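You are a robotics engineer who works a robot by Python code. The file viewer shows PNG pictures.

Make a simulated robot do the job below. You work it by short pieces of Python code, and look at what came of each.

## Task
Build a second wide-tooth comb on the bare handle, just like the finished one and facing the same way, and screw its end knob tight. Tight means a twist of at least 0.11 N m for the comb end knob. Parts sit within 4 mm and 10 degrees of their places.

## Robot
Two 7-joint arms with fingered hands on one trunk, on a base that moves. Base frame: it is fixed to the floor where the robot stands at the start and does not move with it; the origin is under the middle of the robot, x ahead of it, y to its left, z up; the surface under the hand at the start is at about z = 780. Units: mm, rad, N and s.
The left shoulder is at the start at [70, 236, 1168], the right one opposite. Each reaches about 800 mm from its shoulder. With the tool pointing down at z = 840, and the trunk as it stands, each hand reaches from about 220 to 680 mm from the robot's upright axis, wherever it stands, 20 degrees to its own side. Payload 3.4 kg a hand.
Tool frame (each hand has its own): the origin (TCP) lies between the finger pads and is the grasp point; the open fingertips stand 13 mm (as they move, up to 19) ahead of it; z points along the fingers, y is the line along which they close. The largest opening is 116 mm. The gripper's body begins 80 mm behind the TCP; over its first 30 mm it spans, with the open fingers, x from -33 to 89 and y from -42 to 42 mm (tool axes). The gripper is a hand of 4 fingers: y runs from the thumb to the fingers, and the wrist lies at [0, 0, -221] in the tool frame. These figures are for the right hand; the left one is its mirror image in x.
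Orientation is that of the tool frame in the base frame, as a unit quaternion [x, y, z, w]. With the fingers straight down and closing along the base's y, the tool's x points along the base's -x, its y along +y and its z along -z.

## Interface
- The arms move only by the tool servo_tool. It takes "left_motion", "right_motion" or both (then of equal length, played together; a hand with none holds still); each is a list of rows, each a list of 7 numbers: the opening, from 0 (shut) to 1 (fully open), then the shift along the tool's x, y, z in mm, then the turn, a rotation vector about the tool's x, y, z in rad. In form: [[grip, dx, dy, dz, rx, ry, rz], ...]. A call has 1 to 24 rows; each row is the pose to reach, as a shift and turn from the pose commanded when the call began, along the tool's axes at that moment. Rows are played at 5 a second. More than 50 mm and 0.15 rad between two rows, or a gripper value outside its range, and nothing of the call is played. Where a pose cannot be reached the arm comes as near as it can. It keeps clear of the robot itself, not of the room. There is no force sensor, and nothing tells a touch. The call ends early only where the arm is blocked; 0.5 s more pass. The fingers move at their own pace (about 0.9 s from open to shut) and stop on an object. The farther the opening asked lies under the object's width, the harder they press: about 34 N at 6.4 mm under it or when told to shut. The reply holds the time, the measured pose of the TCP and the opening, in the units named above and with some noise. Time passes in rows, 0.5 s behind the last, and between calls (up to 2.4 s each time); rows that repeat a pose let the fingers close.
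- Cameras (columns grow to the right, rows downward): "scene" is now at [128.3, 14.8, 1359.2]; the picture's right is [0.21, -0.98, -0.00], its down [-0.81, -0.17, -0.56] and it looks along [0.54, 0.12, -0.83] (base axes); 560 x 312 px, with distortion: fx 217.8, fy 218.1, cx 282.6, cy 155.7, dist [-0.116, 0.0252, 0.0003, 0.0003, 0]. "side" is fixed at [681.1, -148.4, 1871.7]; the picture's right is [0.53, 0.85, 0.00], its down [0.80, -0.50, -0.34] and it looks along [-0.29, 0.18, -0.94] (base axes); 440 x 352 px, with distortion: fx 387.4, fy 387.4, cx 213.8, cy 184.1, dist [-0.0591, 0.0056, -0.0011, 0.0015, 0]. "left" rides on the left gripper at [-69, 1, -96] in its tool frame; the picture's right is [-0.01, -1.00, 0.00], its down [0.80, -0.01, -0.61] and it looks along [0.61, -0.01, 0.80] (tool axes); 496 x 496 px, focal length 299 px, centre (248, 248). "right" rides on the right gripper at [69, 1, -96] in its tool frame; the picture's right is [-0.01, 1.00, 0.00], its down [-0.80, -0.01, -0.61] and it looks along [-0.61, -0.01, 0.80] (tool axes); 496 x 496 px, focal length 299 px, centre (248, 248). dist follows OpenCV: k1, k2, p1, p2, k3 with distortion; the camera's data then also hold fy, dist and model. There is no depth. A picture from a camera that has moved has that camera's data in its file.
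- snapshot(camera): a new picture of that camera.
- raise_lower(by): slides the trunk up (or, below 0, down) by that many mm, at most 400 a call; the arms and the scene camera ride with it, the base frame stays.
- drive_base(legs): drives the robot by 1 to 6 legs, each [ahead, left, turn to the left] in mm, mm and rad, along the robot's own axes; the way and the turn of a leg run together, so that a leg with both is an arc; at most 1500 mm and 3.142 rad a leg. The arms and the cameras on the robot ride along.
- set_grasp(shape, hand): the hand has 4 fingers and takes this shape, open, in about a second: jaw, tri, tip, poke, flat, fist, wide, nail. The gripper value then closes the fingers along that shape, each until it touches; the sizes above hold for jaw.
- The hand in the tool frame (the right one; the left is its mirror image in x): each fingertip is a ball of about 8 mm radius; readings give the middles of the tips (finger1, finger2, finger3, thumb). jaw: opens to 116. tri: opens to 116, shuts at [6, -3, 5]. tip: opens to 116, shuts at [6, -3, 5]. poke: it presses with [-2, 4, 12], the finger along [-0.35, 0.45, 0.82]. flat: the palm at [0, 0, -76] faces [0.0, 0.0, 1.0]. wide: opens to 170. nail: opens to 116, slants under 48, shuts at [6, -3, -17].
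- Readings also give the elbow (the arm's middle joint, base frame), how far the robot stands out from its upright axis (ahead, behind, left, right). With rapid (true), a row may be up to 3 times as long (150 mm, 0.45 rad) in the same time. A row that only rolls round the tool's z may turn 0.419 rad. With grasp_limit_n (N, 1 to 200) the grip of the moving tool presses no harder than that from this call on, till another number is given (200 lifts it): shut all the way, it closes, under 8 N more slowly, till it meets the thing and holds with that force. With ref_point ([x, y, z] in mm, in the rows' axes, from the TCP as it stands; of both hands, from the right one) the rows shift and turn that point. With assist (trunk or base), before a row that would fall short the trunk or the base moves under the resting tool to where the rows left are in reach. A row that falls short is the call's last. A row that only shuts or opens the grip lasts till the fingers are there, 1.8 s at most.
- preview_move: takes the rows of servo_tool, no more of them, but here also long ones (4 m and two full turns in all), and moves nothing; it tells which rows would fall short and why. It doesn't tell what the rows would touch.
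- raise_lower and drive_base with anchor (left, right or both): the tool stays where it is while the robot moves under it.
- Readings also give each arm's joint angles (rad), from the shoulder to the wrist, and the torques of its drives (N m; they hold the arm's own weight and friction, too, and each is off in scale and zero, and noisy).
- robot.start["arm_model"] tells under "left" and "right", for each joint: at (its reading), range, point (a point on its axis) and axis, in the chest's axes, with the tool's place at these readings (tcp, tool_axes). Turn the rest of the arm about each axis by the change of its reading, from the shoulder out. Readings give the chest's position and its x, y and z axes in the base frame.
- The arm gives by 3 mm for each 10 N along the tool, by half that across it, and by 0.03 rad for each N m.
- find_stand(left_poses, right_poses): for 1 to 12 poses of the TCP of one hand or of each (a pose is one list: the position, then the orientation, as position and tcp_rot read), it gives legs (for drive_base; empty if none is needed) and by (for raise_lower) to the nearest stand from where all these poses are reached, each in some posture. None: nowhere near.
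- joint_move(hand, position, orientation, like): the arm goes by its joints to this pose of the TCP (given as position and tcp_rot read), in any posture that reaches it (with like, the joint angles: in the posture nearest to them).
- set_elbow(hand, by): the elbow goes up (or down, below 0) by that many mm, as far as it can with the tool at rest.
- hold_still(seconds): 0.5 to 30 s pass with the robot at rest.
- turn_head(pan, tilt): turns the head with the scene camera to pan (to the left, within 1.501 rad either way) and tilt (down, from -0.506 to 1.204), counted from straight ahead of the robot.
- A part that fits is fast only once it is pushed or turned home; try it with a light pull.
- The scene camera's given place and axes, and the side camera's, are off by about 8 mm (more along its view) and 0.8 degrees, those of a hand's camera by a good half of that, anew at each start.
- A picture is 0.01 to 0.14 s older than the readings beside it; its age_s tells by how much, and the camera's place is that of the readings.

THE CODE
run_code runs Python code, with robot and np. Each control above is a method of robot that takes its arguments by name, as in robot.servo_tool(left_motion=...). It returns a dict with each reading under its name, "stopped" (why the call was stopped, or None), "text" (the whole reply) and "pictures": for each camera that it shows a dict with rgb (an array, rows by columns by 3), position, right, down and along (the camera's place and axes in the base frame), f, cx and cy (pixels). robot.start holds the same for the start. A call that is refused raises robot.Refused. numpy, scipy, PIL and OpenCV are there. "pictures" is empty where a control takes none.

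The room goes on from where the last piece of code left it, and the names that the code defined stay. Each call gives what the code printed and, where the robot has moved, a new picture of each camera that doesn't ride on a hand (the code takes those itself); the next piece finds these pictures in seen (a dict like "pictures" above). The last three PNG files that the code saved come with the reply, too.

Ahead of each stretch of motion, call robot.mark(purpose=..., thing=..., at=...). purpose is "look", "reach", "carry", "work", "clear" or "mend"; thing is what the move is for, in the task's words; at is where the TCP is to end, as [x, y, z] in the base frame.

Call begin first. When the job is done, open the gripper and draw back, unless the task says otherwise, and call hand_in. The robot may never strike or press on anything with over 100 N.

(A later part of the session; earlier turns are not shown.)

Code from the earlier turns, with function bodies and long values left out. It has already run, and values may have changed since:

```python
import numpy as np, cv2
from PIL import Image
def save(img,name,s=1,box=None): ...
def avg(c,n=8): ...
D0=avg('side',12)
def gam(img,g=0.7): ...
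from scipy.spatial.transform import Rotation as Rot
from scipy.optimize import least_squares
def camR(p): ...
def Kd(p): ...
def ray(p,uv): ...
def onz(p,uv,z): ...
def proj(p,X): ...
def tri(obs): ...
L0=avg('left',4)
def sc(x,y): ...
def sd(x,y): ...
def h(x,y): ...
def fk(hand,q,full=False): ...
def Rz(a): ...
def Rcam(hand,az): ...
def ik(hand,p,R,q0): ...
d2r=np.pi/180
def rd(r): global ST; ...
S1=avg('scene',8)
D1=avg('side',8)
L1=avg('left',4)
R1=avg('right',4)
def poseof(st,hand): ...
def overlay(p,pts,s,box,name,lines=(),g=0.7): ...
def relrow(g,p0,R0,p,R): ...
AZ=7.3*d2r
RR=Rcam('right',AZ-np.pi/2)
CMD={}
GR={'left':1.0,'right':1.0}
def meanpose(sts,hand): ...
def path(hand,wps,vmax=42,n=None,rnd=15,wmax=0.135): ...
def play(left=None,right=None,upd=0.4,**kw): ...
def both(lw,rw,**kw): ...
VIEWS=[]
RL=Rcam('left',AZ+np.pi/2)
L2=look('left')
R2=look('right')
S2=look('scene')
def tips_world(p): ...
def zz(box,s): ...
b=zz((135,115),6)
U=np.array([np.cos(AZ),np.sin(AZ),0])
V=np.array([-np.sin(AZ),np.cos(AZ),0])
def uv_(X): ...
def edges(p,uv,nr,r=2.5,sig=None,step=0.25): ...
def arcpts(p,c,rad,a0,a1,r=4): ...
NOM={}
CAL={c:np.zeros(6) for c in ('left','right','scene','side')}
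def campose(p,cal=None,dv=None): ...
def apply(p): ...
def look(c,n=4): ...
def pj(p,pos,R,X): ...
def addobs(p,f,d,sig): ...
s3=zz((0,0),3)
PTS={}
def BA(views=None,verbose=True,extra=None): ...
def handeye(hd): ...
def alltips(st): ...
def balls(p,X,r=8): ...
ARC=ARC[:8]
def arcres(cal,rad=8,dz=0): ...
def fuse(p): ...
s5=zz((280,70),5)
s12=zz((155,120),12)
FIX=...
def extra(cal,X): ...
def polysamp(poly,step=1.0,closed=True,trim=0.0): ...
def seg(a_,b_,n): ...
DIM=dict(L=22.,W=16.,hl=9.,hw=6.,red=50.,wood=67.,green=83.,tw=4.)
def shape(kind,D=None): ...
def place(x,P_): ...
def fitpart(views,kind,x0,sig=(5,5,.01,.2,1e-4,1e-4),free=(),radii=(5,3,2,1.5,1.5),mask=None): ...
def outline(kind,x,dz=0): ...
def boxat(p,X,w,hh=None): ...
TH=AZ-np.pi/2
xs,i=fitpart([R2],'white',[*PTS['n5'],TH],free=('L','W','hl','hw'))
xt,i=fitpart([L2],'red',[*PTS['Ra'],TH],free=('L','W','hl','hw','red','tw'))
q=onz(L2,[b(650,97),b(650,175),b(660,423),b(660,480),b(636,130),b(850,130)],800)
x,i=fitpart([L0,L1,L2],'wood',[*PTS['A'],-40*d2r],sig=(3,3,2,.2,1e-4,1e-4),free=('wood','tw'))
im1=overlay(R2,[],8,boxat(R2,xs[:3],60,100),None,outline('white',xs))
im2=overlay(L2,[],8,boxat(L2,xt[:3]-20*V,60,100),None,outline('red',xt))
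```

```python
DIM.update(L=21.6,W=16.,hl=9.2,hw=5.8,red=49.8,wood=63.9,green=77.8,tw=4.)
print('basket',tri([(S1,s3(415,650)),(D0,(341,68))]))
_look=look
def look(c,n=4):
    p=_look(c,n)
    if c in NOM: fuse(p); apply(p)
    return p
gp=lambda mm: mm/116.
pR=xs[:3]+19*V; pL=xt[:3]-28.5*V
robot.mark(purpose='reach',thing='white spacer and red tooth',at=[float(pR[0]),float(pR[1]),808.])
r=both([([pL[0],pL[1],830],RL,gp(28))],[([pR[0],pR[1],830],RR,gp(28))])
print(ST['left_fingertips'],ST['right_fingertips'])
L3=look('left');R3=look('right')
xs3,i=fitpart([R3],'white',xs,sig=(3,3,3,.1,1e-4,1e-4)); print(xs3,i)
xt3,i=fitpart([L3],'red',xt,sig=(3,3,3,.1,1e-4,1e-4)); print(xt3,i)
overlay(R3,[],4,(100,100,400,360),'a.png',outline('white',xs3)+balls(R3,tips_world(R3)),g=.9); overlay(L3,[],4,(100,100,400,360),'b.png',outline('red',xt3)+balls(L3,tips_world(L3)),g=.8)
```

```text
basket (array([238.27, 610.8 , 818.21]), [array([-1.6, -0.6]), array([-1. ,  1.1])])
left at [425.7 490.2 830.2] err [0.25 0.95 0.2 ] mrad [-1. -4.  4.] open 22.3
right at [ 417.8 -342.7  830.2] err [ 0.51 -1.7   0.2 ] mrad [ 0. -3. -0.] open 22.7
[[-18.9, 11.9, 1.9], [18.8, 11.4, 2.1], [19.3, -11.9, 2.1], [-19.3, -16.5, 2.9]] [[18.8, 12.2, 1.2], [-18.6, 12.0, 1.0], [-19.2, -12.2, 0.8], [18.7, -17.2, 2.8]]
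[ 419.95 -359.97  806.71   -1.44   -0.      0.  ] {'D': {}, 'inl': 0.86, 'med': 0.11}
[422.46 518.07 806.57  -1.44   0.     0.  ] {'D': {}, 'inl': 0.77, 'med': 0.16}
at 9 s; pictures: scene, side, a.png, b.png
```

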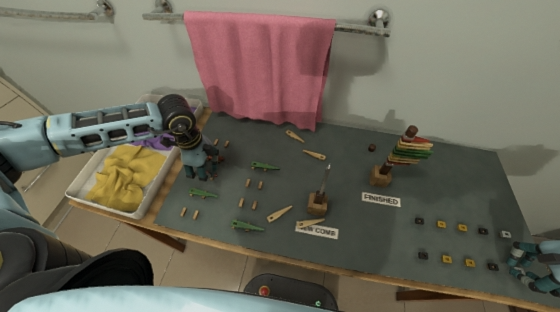

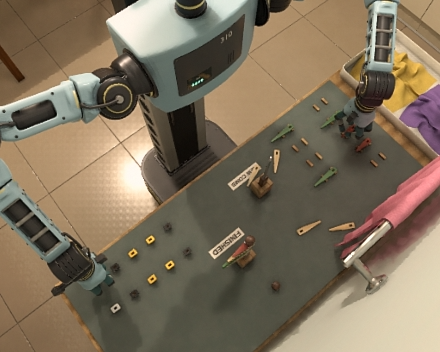

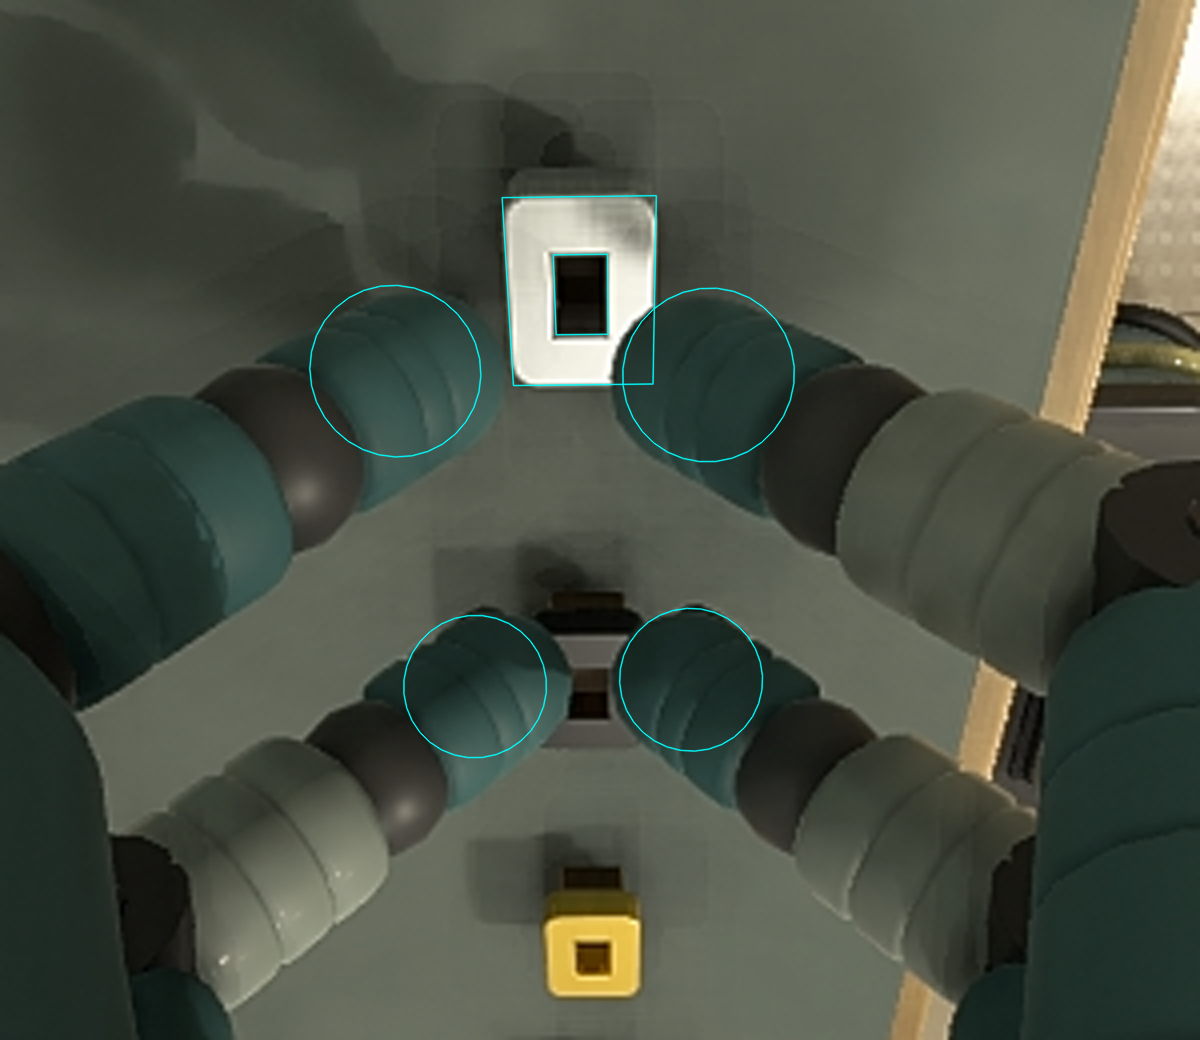

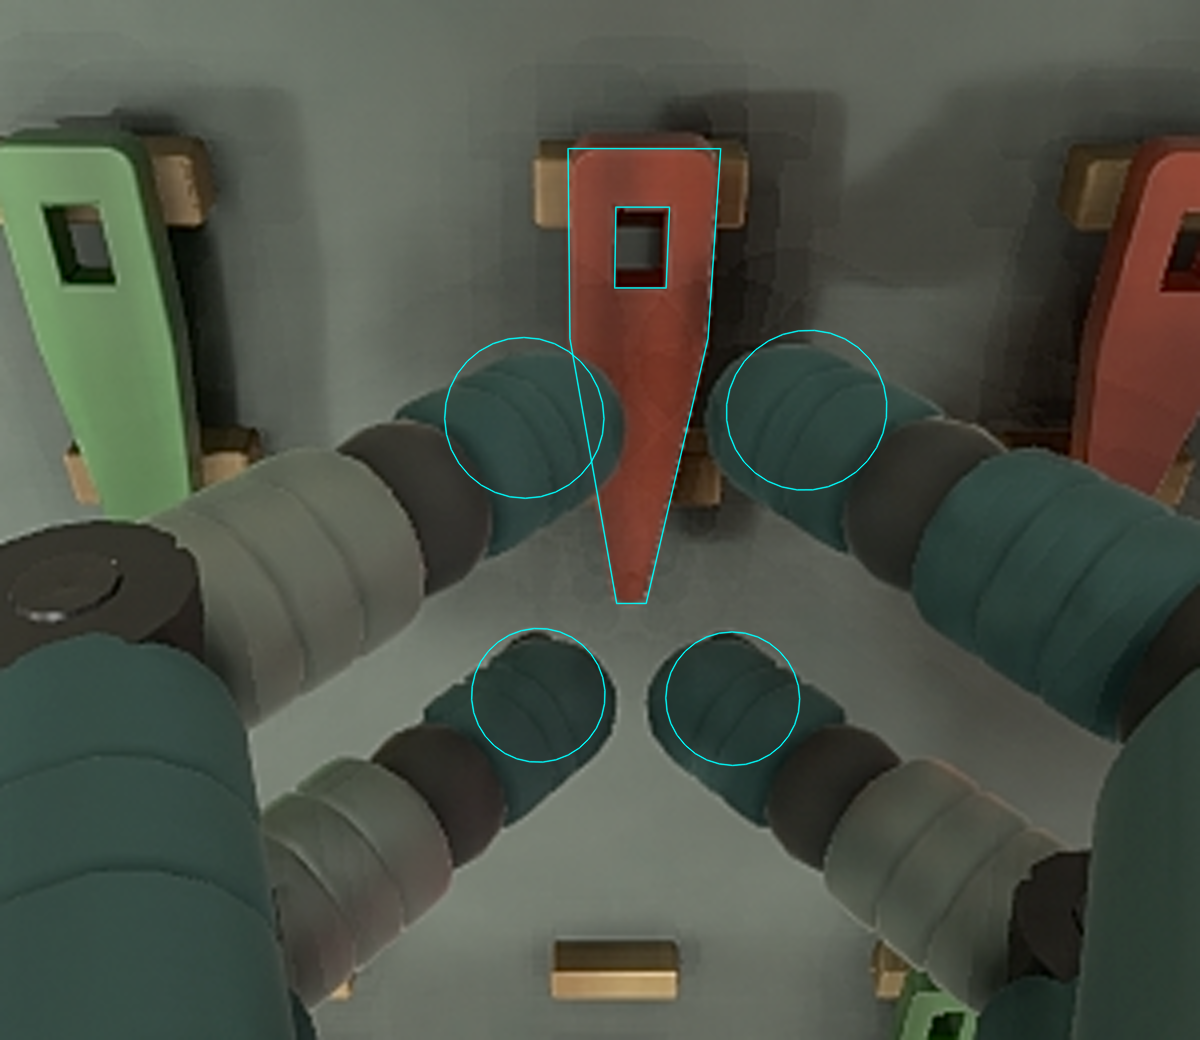

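```python
r=rd(robot.hold_still(seconds=0.5)); print(r['text'])
L3b=look('left');R3b=look('right')
overlay(R3b,[],3,(100,100,400,360),'a.png',outline('white',xs3)+balls(R3b,tips_world(R3b)),g=.9); overlay(L3b,[],3,(100,100,400,360),'b.png',outline('red',xt3)+balls(L3b,tips_world(L3b)),g=.8)
```

```text
t: 9.4
left_position: [426.1, 490.1, 829.7]
left_tcp_rot: [0.752, -0.659, 0.002, -0.001]
left_opening: 28.1
left_shape: tip
left_fingertips: [[-18.6, 21.5, 4.5], [19.4, 21.8, 5.9], [18.9, -22.2, 4.3], [-18.5, -22.7, 5.7]]
left_joint angles: [1.447, 1.3, -1.819, 2.058, -1.78, 1.258, 0.796]
left_joint torques: [7.51, 1.33, 7.73, 0.17, -0.12, 0.07, 0.03]
left_elbow: [178.3, 646.4, 1151.5]
right_position: [418.2, -342.7, 830.1]
right_tcp_rot: [0.751, -0.661, 0.001, -0.001]
right_opening: 28.9
right_shape: tip
right_fingertips: [[18.8, 22.3, 4.5], [-18.8, 21.7, 3.6], [-19.4, -21.9, 4.7], [18.6, -22.8, 3.8]]
right_joint angles: [0.62, 1.955, -1.251, 1.974, -1.482, 0.908, 0.049]
right_joint torques: [3.23, 9.0, 4.75, -0.3, 0.07, 0.04, -0.12]
right_elbow: [173.8, -353.2, 1236.6]
trunk travel left (down, up): [-675.0, 265.0]
robot x, y, heading: [72.2, 135.0, 0.128]
stands out: [451.0, 263.0, 559.0, 613.0]
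chest position: [77.9, 135.8, 1168.2]
chest axes: [[0.9917, 0.1282, -0.0014], [-0.1282, 0.9917, 0.0004], [0.0015, -0.0003, 1.0]]
head pan, tilt: [0.213, 0.977]
at 9 s; pictures: scene, side, a.png, b.png
```

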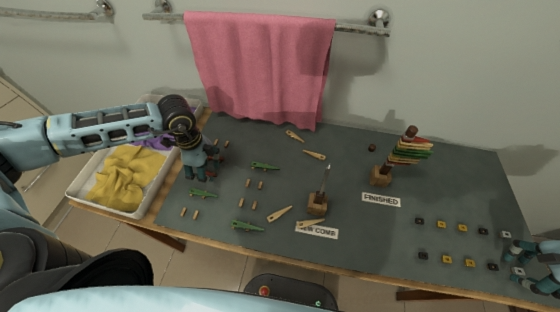

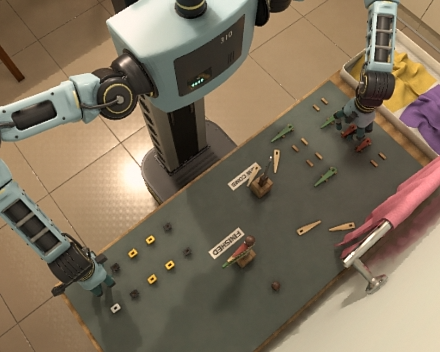

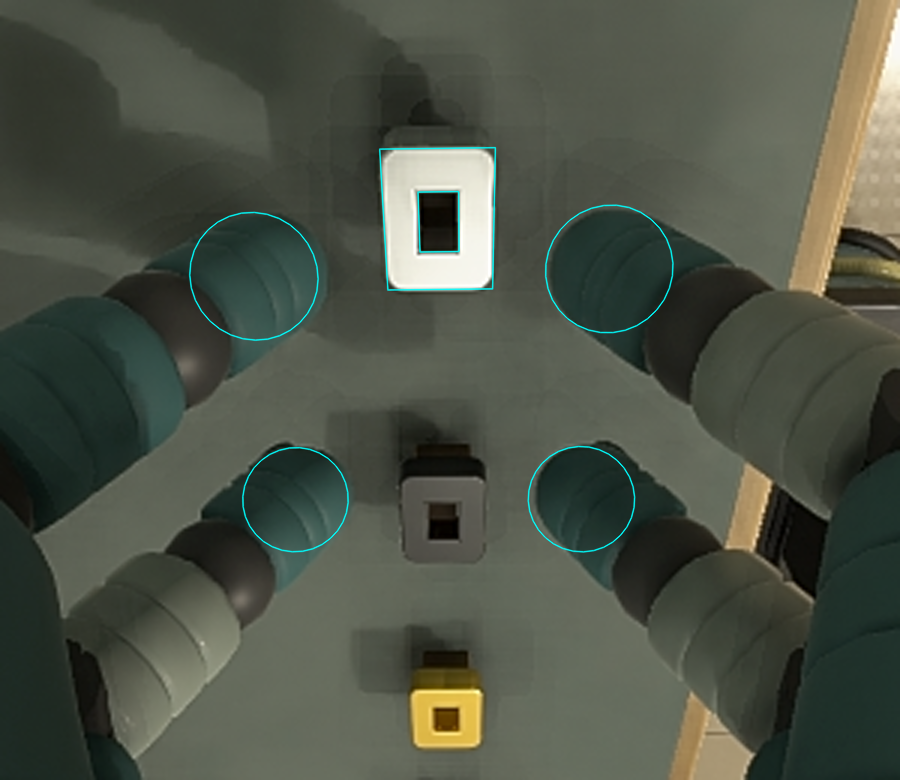

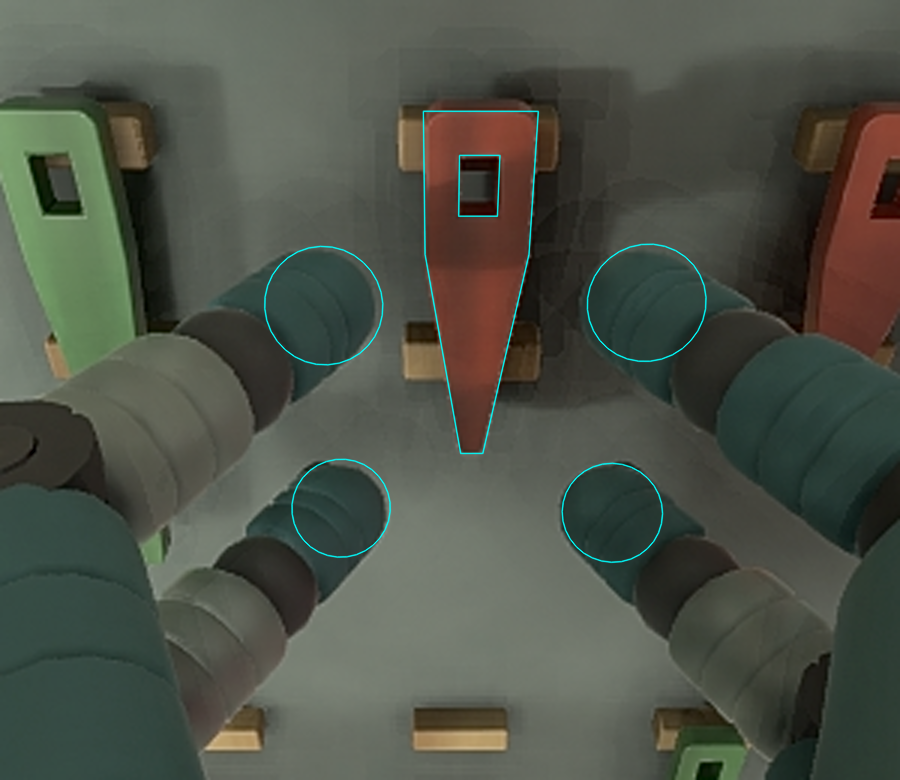

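```python
_path=path
def path(hand,wps,**k):
    "as before, but the opening of each leg is asked in one step"
    out=_path(hand,[(w[0],w[1],i+1.) for i,w in enumerate(wps)],**k) if False else None
    g0=GR[hand]; GR[hand]=0.
    out=_path(hand,[(w[0],w[1],i+1.) for i,w in enumerate(wps)],**k); GR[hand]=g0
    return [(p,R,wps[int(np.clip(np.ceil(g-1e-9)-1,0,len(wps)-1))][2]) for p,R,g in out]
def intool(p,x):
    pm,Rm=p['tool']; return Rm.T@(x[:3]-pm),Rm.T@Rz(x[3])@Rot.from_rotvec([x[4],x[5],0]).as_matrix()
xs3,i=fitpart([R3b],'white',xs,sig=(3,3,1,.1,1e-4,1e-4)); print(xs3,i,intool(R3b,xs3)[0])
xt3,i=fitpart([L3b],'red',xt,sig=(3,3,1,.1,1e-4,1e-4)); print(xt3,i,intool(L3b,xt3)[0])
def goal(hand,view,x,want):
    "commanded place at which the part's hole (top face) lies at want in the tool frame"
    return CMD[hand][0]+CMD[hand][1]@(intool(view,x)[0]-np.array(want,float))
gR=goal('right',R3b,xs3,[19,0,1.5]); gL=goal('left',L3b,xt3,[-28.5,0,2.0]); print(gR,gL)
robot.mark(purpose='reach',thing='white spacer and red tooth',at=gR.tolist())
r=play(path('left',[(gL,CMD['left'][1],gp(28))],n=4),path('right',[(gR,CMD['right'][1],gp(28))],n=4))
print(ST['left_fingertips'],ST['right_fingertips'])
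L4=look('left');R4=look('right')
xs4,i=fitpart([R4],'white',xs3,sig=(3,3,1,.1,1e-4,1e-4)); print(xs4,i,intool(R4,xs4)[0])
xt4,i=fitpart([L4],'red',xt3,sig=(3,3,1,.1,1e-4,1e-4)); print(xt4,i,intool(L4,xt4)[0])
overlay(R4,[],4,(120,120,380,330),'a.png',outline('white',xs4)+balls(R4,tips_world(R4)),g=.8); overlay(L4,[],4,(120,120,380,330),'b.png',outline('red',xt4)+balls(L4,tips_world(L4)),g=.7)
```

```text
[ 420.07 -360.25  807.55   -1.44   -0.      0.  ] {'D': {}, 'inl': 0.93, 'med': 0.13} [18.14 -0.6  22.68]
[422.59 518.06 806.54  -1.44   0.     0.  ] {'D': {}, 'inl': 0.84, 'med': 0.19} [-28.69  -0.59  23.37]
[ 418.   -340.75  808.9 ] [426.15 489.88 808.71]
left at [426.4 492.5 809.5] err [0.25 2.62 0.79] mrad [-1. -3.  3.] open 28.2
right at [ 417.5 -340.9  809. ] err [-0.5  -0.15  0.1 ] mrad [ 0. -2. -0.] open 28.8
[[-18.6, 21.5, 4.5], [19.4, 21.8, 5.9], [18.9, -22.2, 4.3], [-18.5, -22.7, 5.7]] [[18.8, 22.3, 4.5], [-19.0, 22.2, 5.3], [-19.4, -21.9, 4.7], [18.6, -22.8, 3.8]]
[ 419.96 -360.05  807.7    -1.44   -0.      0.  ] {'D': {}, 'inl': 0.79, 'med': 0.28} [19.16 -0.21  1.6 ]
[422.24 519.29 806.86  -1.44   0.     0.  ] {'D': {}, 'inl': 0.83, 'med': 0.28} [-28.     0.36   2.68]
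at 11 s; pictures: scene, side, a.png, b.png
```

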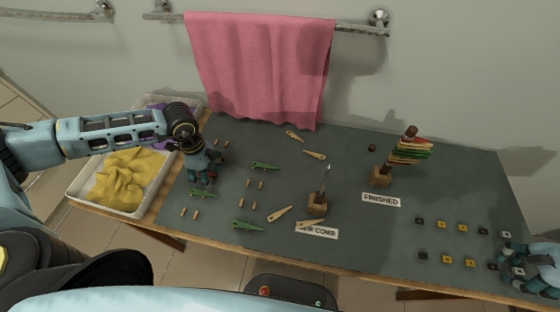

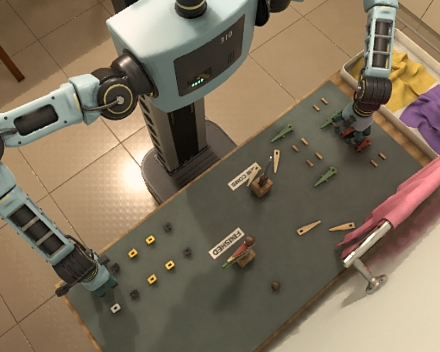

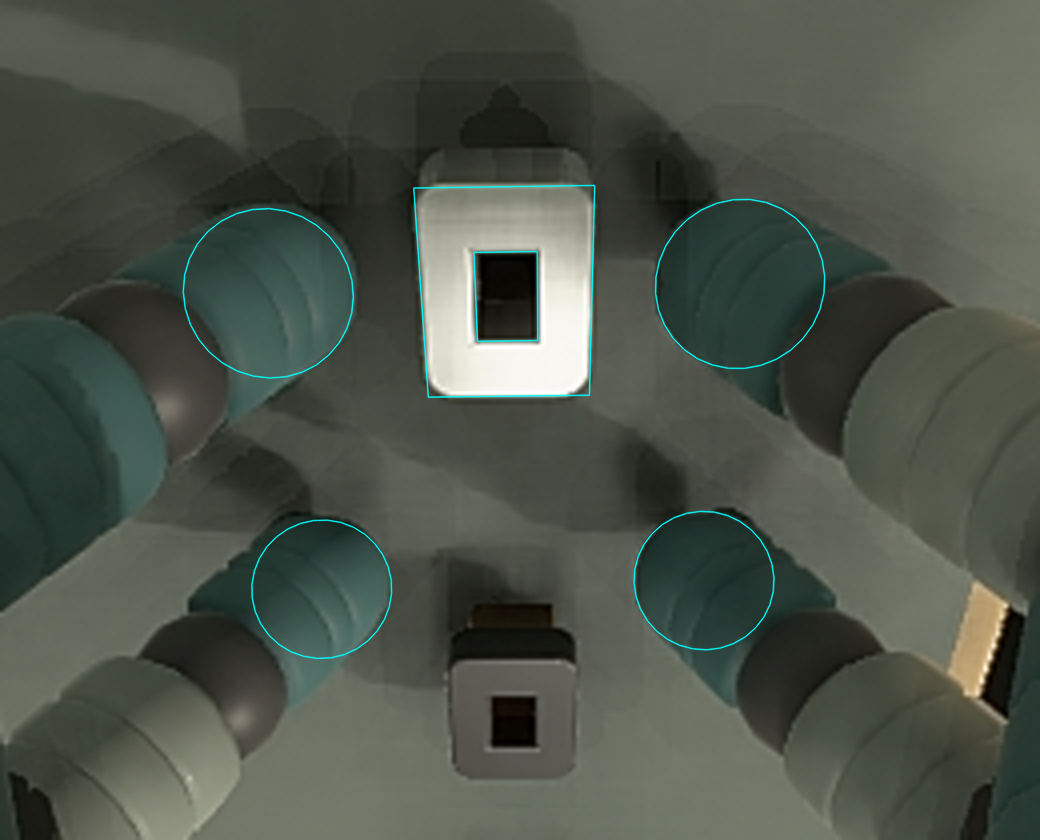

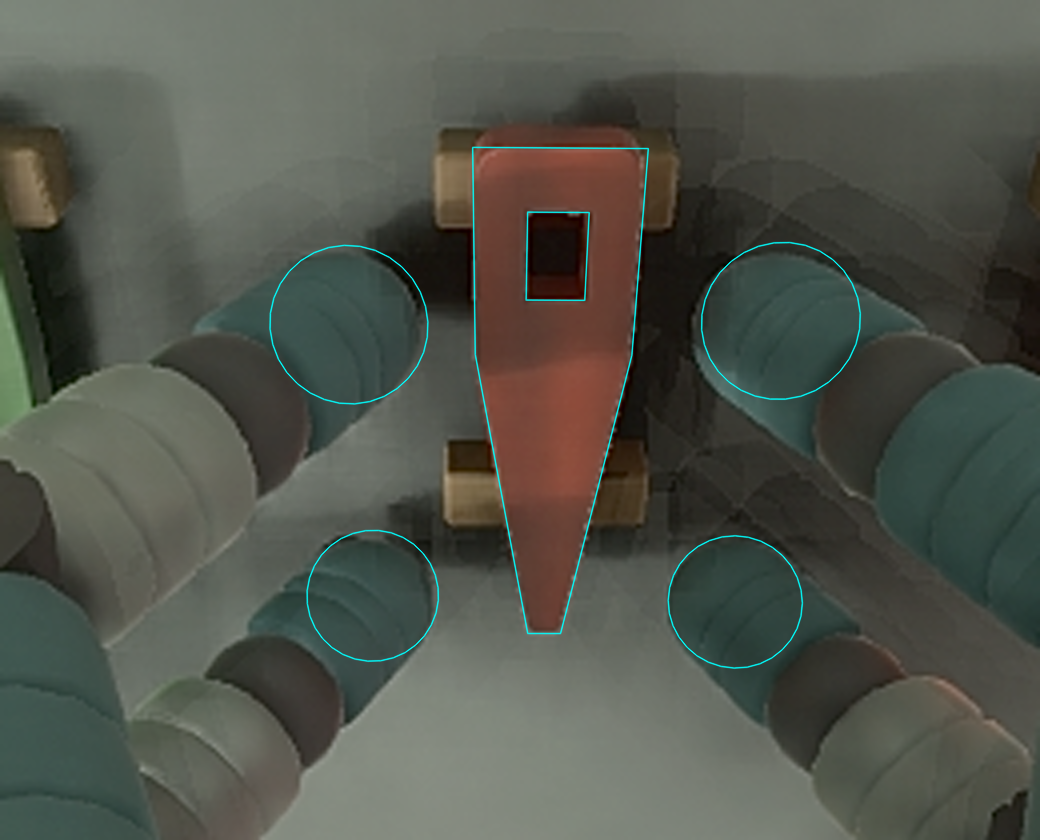

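```python
def hold(hand,g,n=1): return [(CMD[hand][0],CMD[hand][1],g)]*n
robot.mark(purpose='reach',thing='white spacer and red tooth',at=gR.tolist())
r=play(hold('left',0.),hold('right',0.),grasp_limit_n=14); print(r['text'])
L5=look('left');R5=look('right')
xs5,i=fitpart([R5],'white',xs4,sig=(3,3,1,.1,1e-4,1e-4)); print(xs5,i,intool(R5,xs5)[0])
xt5,i=fitpart([L5],'red',xt4,sig=(3,3,1,.1,1e-4,1e-4)); print(xt5,i,intool(L5,xt5)[0])
overlay(R5,[],4,(120,120,380,330),'a.png',outline('white',xs5)+balls(R5,tips_world(R5)),g=.8); overlay(L5,[],4,(120,120,380,330),'b.png',outline('red',xt5)+balls(L5,tips_world(L5)),g=.7)
```

```text
left at [426.2 492.4 810. ] err [-0.05  1.47  0.97] mrad [-0. -2.  2.] open 9.8
right at [ 417.5 -341.   809.1] err [-0.3  -0.19  0.16] mrad [ 0. -1. -0.] open 8.3
t: 12.7
left_position: [426.2, 492.4, 810.0]
left_tcp_rot: [0.752, -0.659, 0.002, -0.001]
left_opening: 9.8
left_shape: tip
left_fingertips: [[-17.8, 16.2, 4.4], [18.5, 8.7, 4.5], [18.8, -10.1, 3.9], [-19.1, -14.5, 4.1]]
left_joint angles: [1.405, 1.276, -1.834, 2.021, -1.81, 1.211, 0.798]
left_joint torques: [7.4, 1.29, 7.62, -0.13, -0.13, 0.07, 0.02]
left_elbow: [186.2, 643.0, 1144.4]
right_position: [417.5, -341.0, 809.1]
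right_tcp_rot: [0.751, -0.661, 0.001, -0.001]
right_opening: 8.3
right_shape: tip
right_fingertips: [[18.6, 14.8, 5.3], [-19.6, 6.5, 5.4], [-18.8, -6.7, 4.6], [18.9, -16.2, 4.9]]
right_joint angles: [0.593, 1.906, -1.274, 1.944, -1.518, 0.866, 0.072]
right_joint torques: [2.94, 8.36, 4.6, -0.24, 0.09, 0.04, -0.09]
right_elbow: [179.7, -355.8, 1226.0]
left joints allow a turn about the tool's z of: [3.84, -2.094]
right joints allow a turn about the tool's z of: [2.793, -2.967]
trunk travel left (down, up): [-675.0, 265.0]
robot x, y, heading: [72.2, 135.0, 0.128]
stands out: [447.0, 263.0, 557.0, 612.0]
chest position: [77.8, 135.7, 1168.2]
chest axes: [[0.9917, 0.1282, -0.0014], [-0.1282, 0.9917, 0.0005], [0.0014, -0.0004, 1.0]]
head pan, tilt: [0.213, 0.977]
[ 420.15 -359.94  807.49   -1.44   -0.      0.  ] {'D': {}, 'inl': 0.81, 'med': 0.2} [18.98 -0.46  1.9 ]
[421.34 518.52 806.5   -1.4    0.     0.  ] {'D': {}, 'inl': 0.74, 'med': 0.31} [-27.43   1.14   3.54]
at 13 s; pictures: scene, side, a.png, b.png
```

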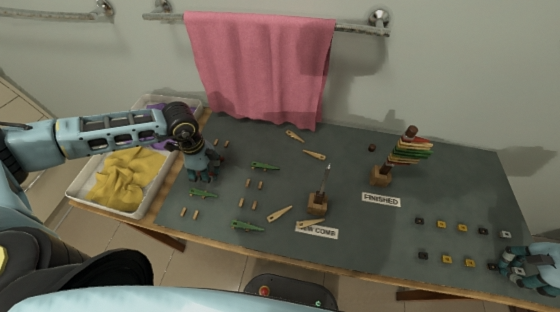

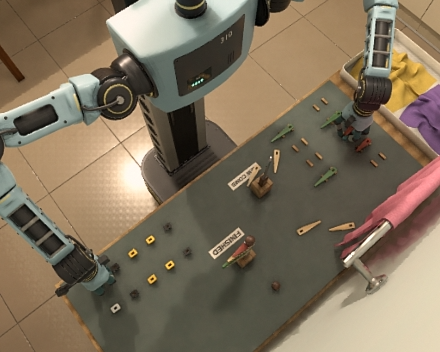

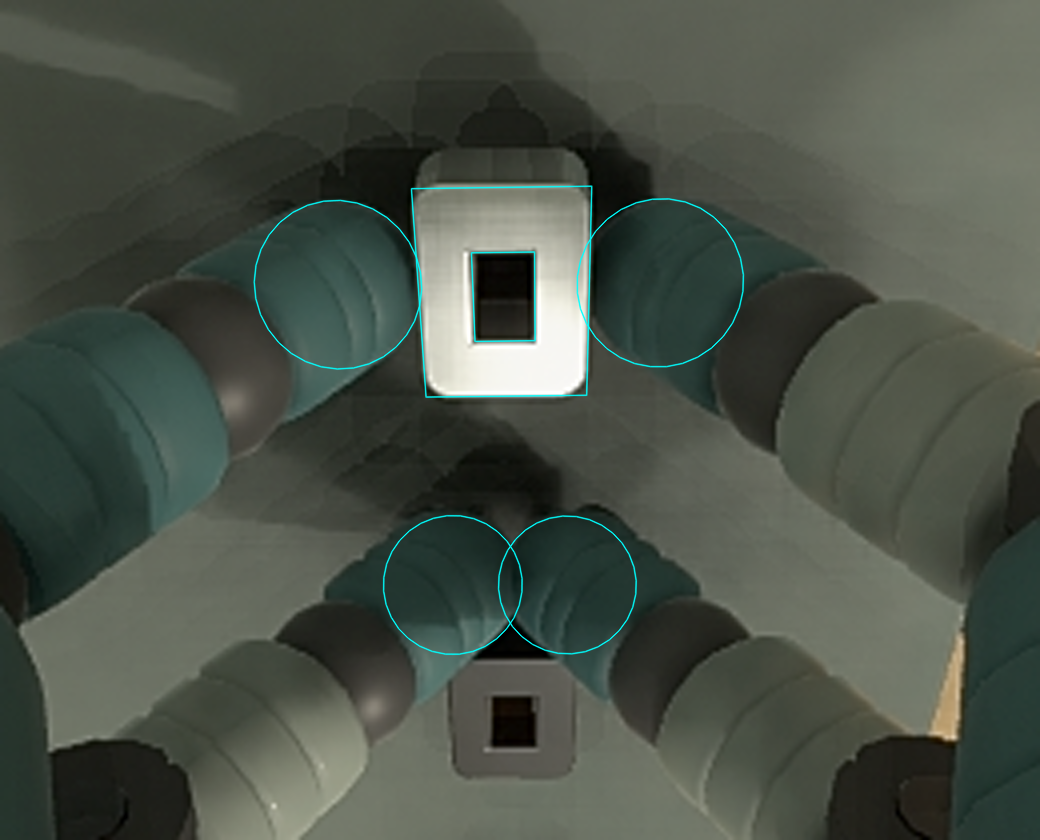

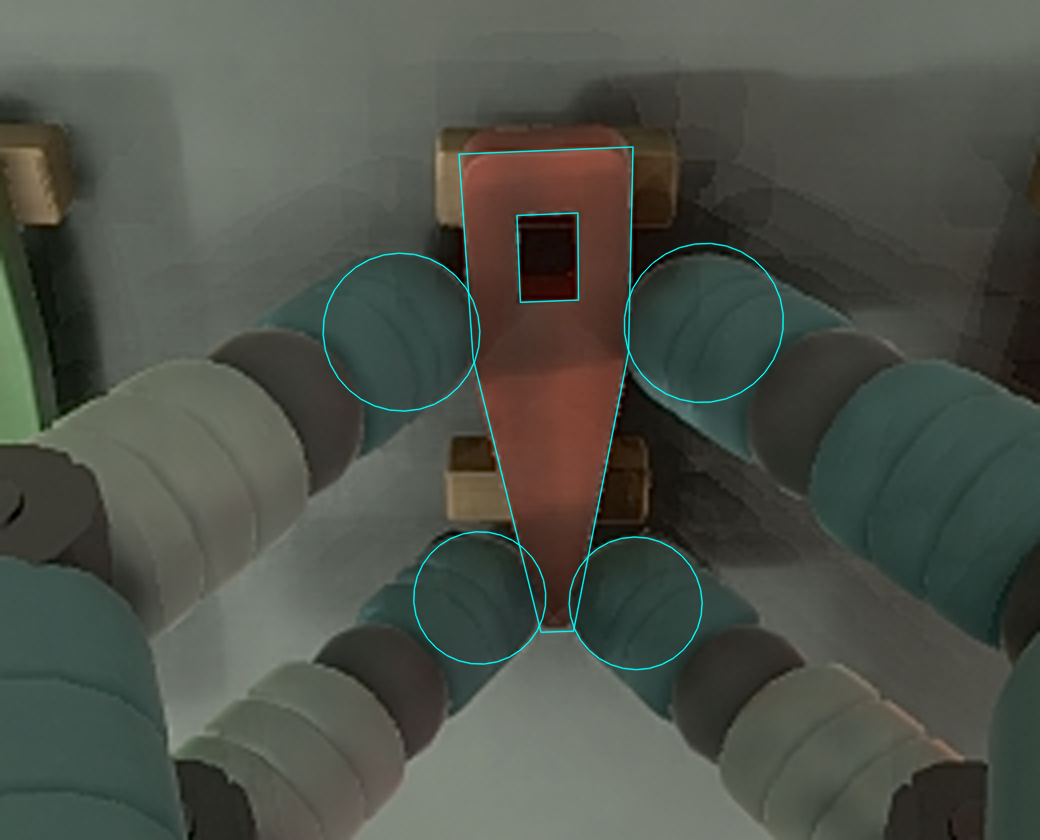

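```python
print(path('right',[(CMD['right'][0]+[0,0,100],RR,0.)])[0][2])
ROD=PTS['rod'].copy(); print(ROD)
tR=ROD+19*V+[0,0,52]; WL=ROD+185*V+[0,0,40]
c=CMD['right'][0]; cl=CMD['left'][0]
robot.mark(purpose='carry',thing='white spacer',at=tR.tolist())
r=both([(cl+[0,0,60],RL,0.),(WL,RL,0.)],[(c+[0,0,60],RR,0.),(tR-130*V+[0,0,-10],RR,0.),(tR,RR,0.)])
print(r['text'])
L6=look('left');R6=look('right')
save(gam(R6['rgb'],.8),'a.png',2); save(gam(L6['rgb'],.8),'b.png',2)
```

```text
0.0
[ 431.72  165.62 1013.82]
left at [ 408.1  347.6 1052.9] err [-0.11 -1.52 -0.92] mrad [-2.  1. -6.] open 10.1
right at [ 428.5  185.1 1064. ] err [-0.8   0.63 -1.82] mrad [-3.  5. -3.] open 8.9
t: 17.6
left_position: [408.1, 347.6, 1052.9]
left_tcp_rot: [0.749, -0.663, 0.0, 0.001]
left_opening: 10.1
left_shape: tip
left_fingertips: [[-18.6, 14.1, 3.8], [19.3, 7.7, 4.9], [18.8, -8.0, 3.3], [-18.7, -13.3, 4.0]]
left_joint angles: [1.883, 0.965, -1.517, 2.208, -1.239, 1.71, 1.265]
left_joint torques: [7.97, -1.46, 7.29, -3.3, -0.15, 0.1, 0.06]
left_elbow: [256.5, 607.3, 1223.6]
right_position: [428.5, 185.1, 1064.0]
right_tcp_rot: [0.75, -0.662, -0.001, 0.003]
right_opening: 8.9
right_shape: tip
right_fingertips: [[18.4, 13.0, 4.2], [-19.3, 5.0, 3.9], [-18.7, -5.2, 3.8], [18.3, -12.9, 3.4]]
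right_joint angles: [1.792, 0.321, -1.403, 1.866, -1.293, 1.735, 1.588]
right_joint torques: [11.12, 0.81, 5.89, -0.85, 0.11, 0.08, -0.08]
right_elbow: [445.2, -115.0, 1231.9]
left joints allow a turn about the tool's z of: [4.189, -1.745]
right joints allow a turn about the tool's z of: [2.269, -4.538]
trunk travel left (down, up): [-675.0, 265.0]
robot x, y, heading: [72.2, 135.0, 0.128]
stands out: [416.0, 263.0, 508.0, 351.0]
chest position: [78.5, 137.3, 1166.8]
chest axes: [[0.9917, 0.1282, -0.0026], [-0.1282, 0.9917, -0.0007], [0.0025, 0.001, 1.0]]
head pan, tilt: [0.213, 0.977]
at 18 s; pictures: scene, side, a.png, b.png
```

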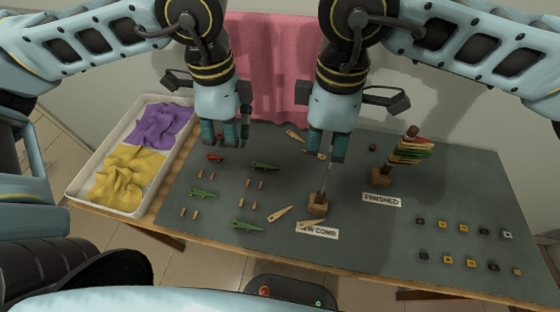

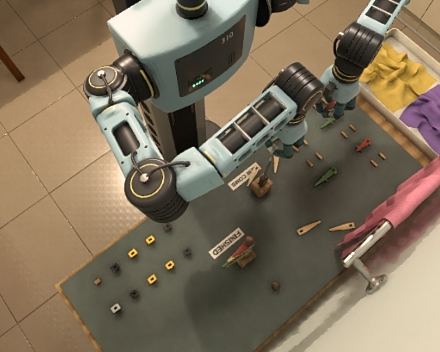

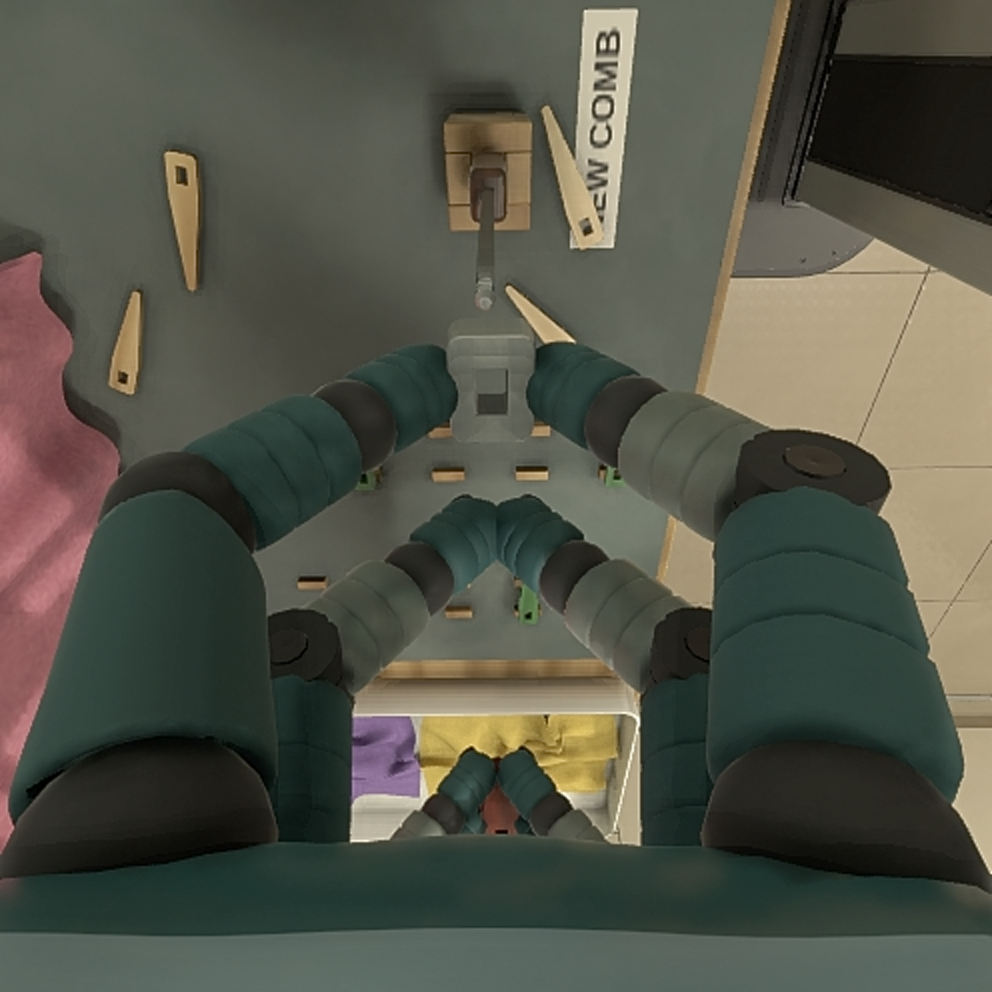

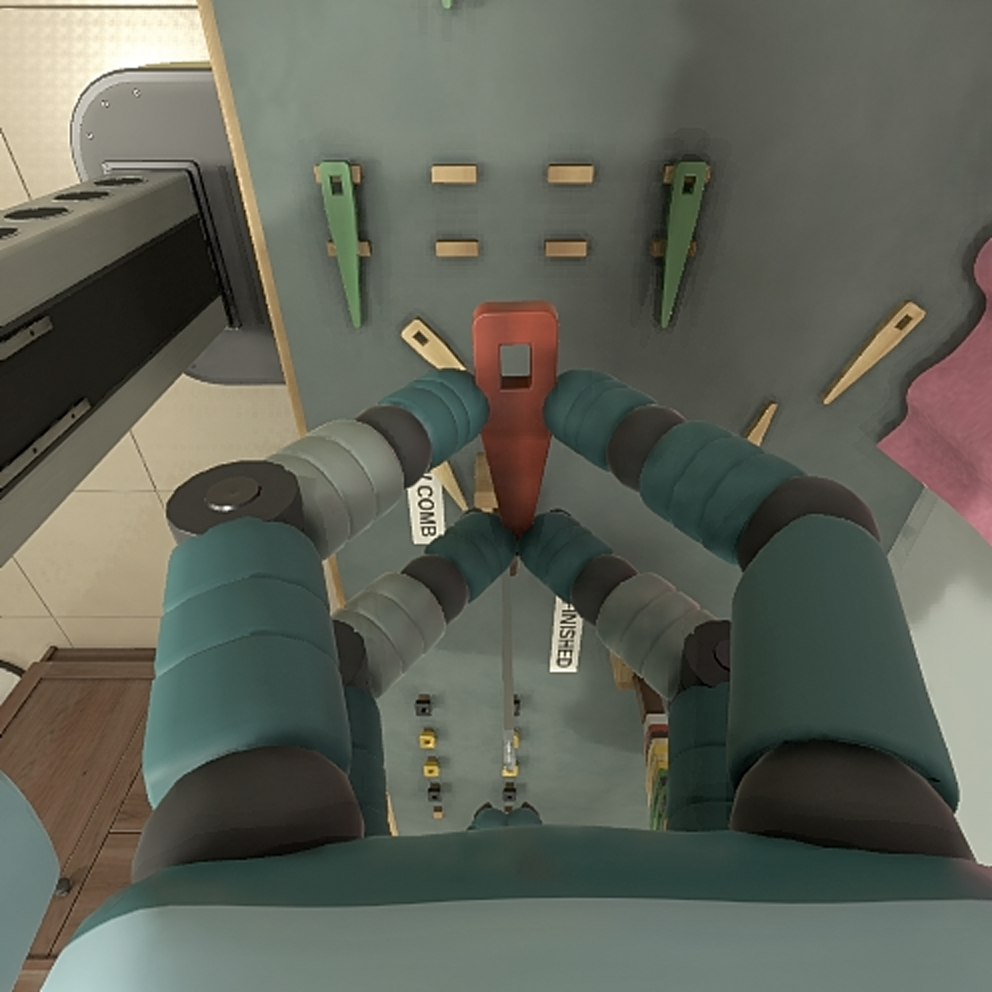

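```python
overlay(R6,[ROD],8,(190,50,300,230),'a.png',balls(R6,tips_world(R6)),g=.8)
overlay(L6,[ROD],10,(225,280,285,420),'b.png',g=.8)
overlay(L6,[],7,(190,140,330,300),'c.png',balls(L6,tips_world(L6)),g=.8)
```

```text
at 18 s; pictures: a.png, b.png, c.png
```

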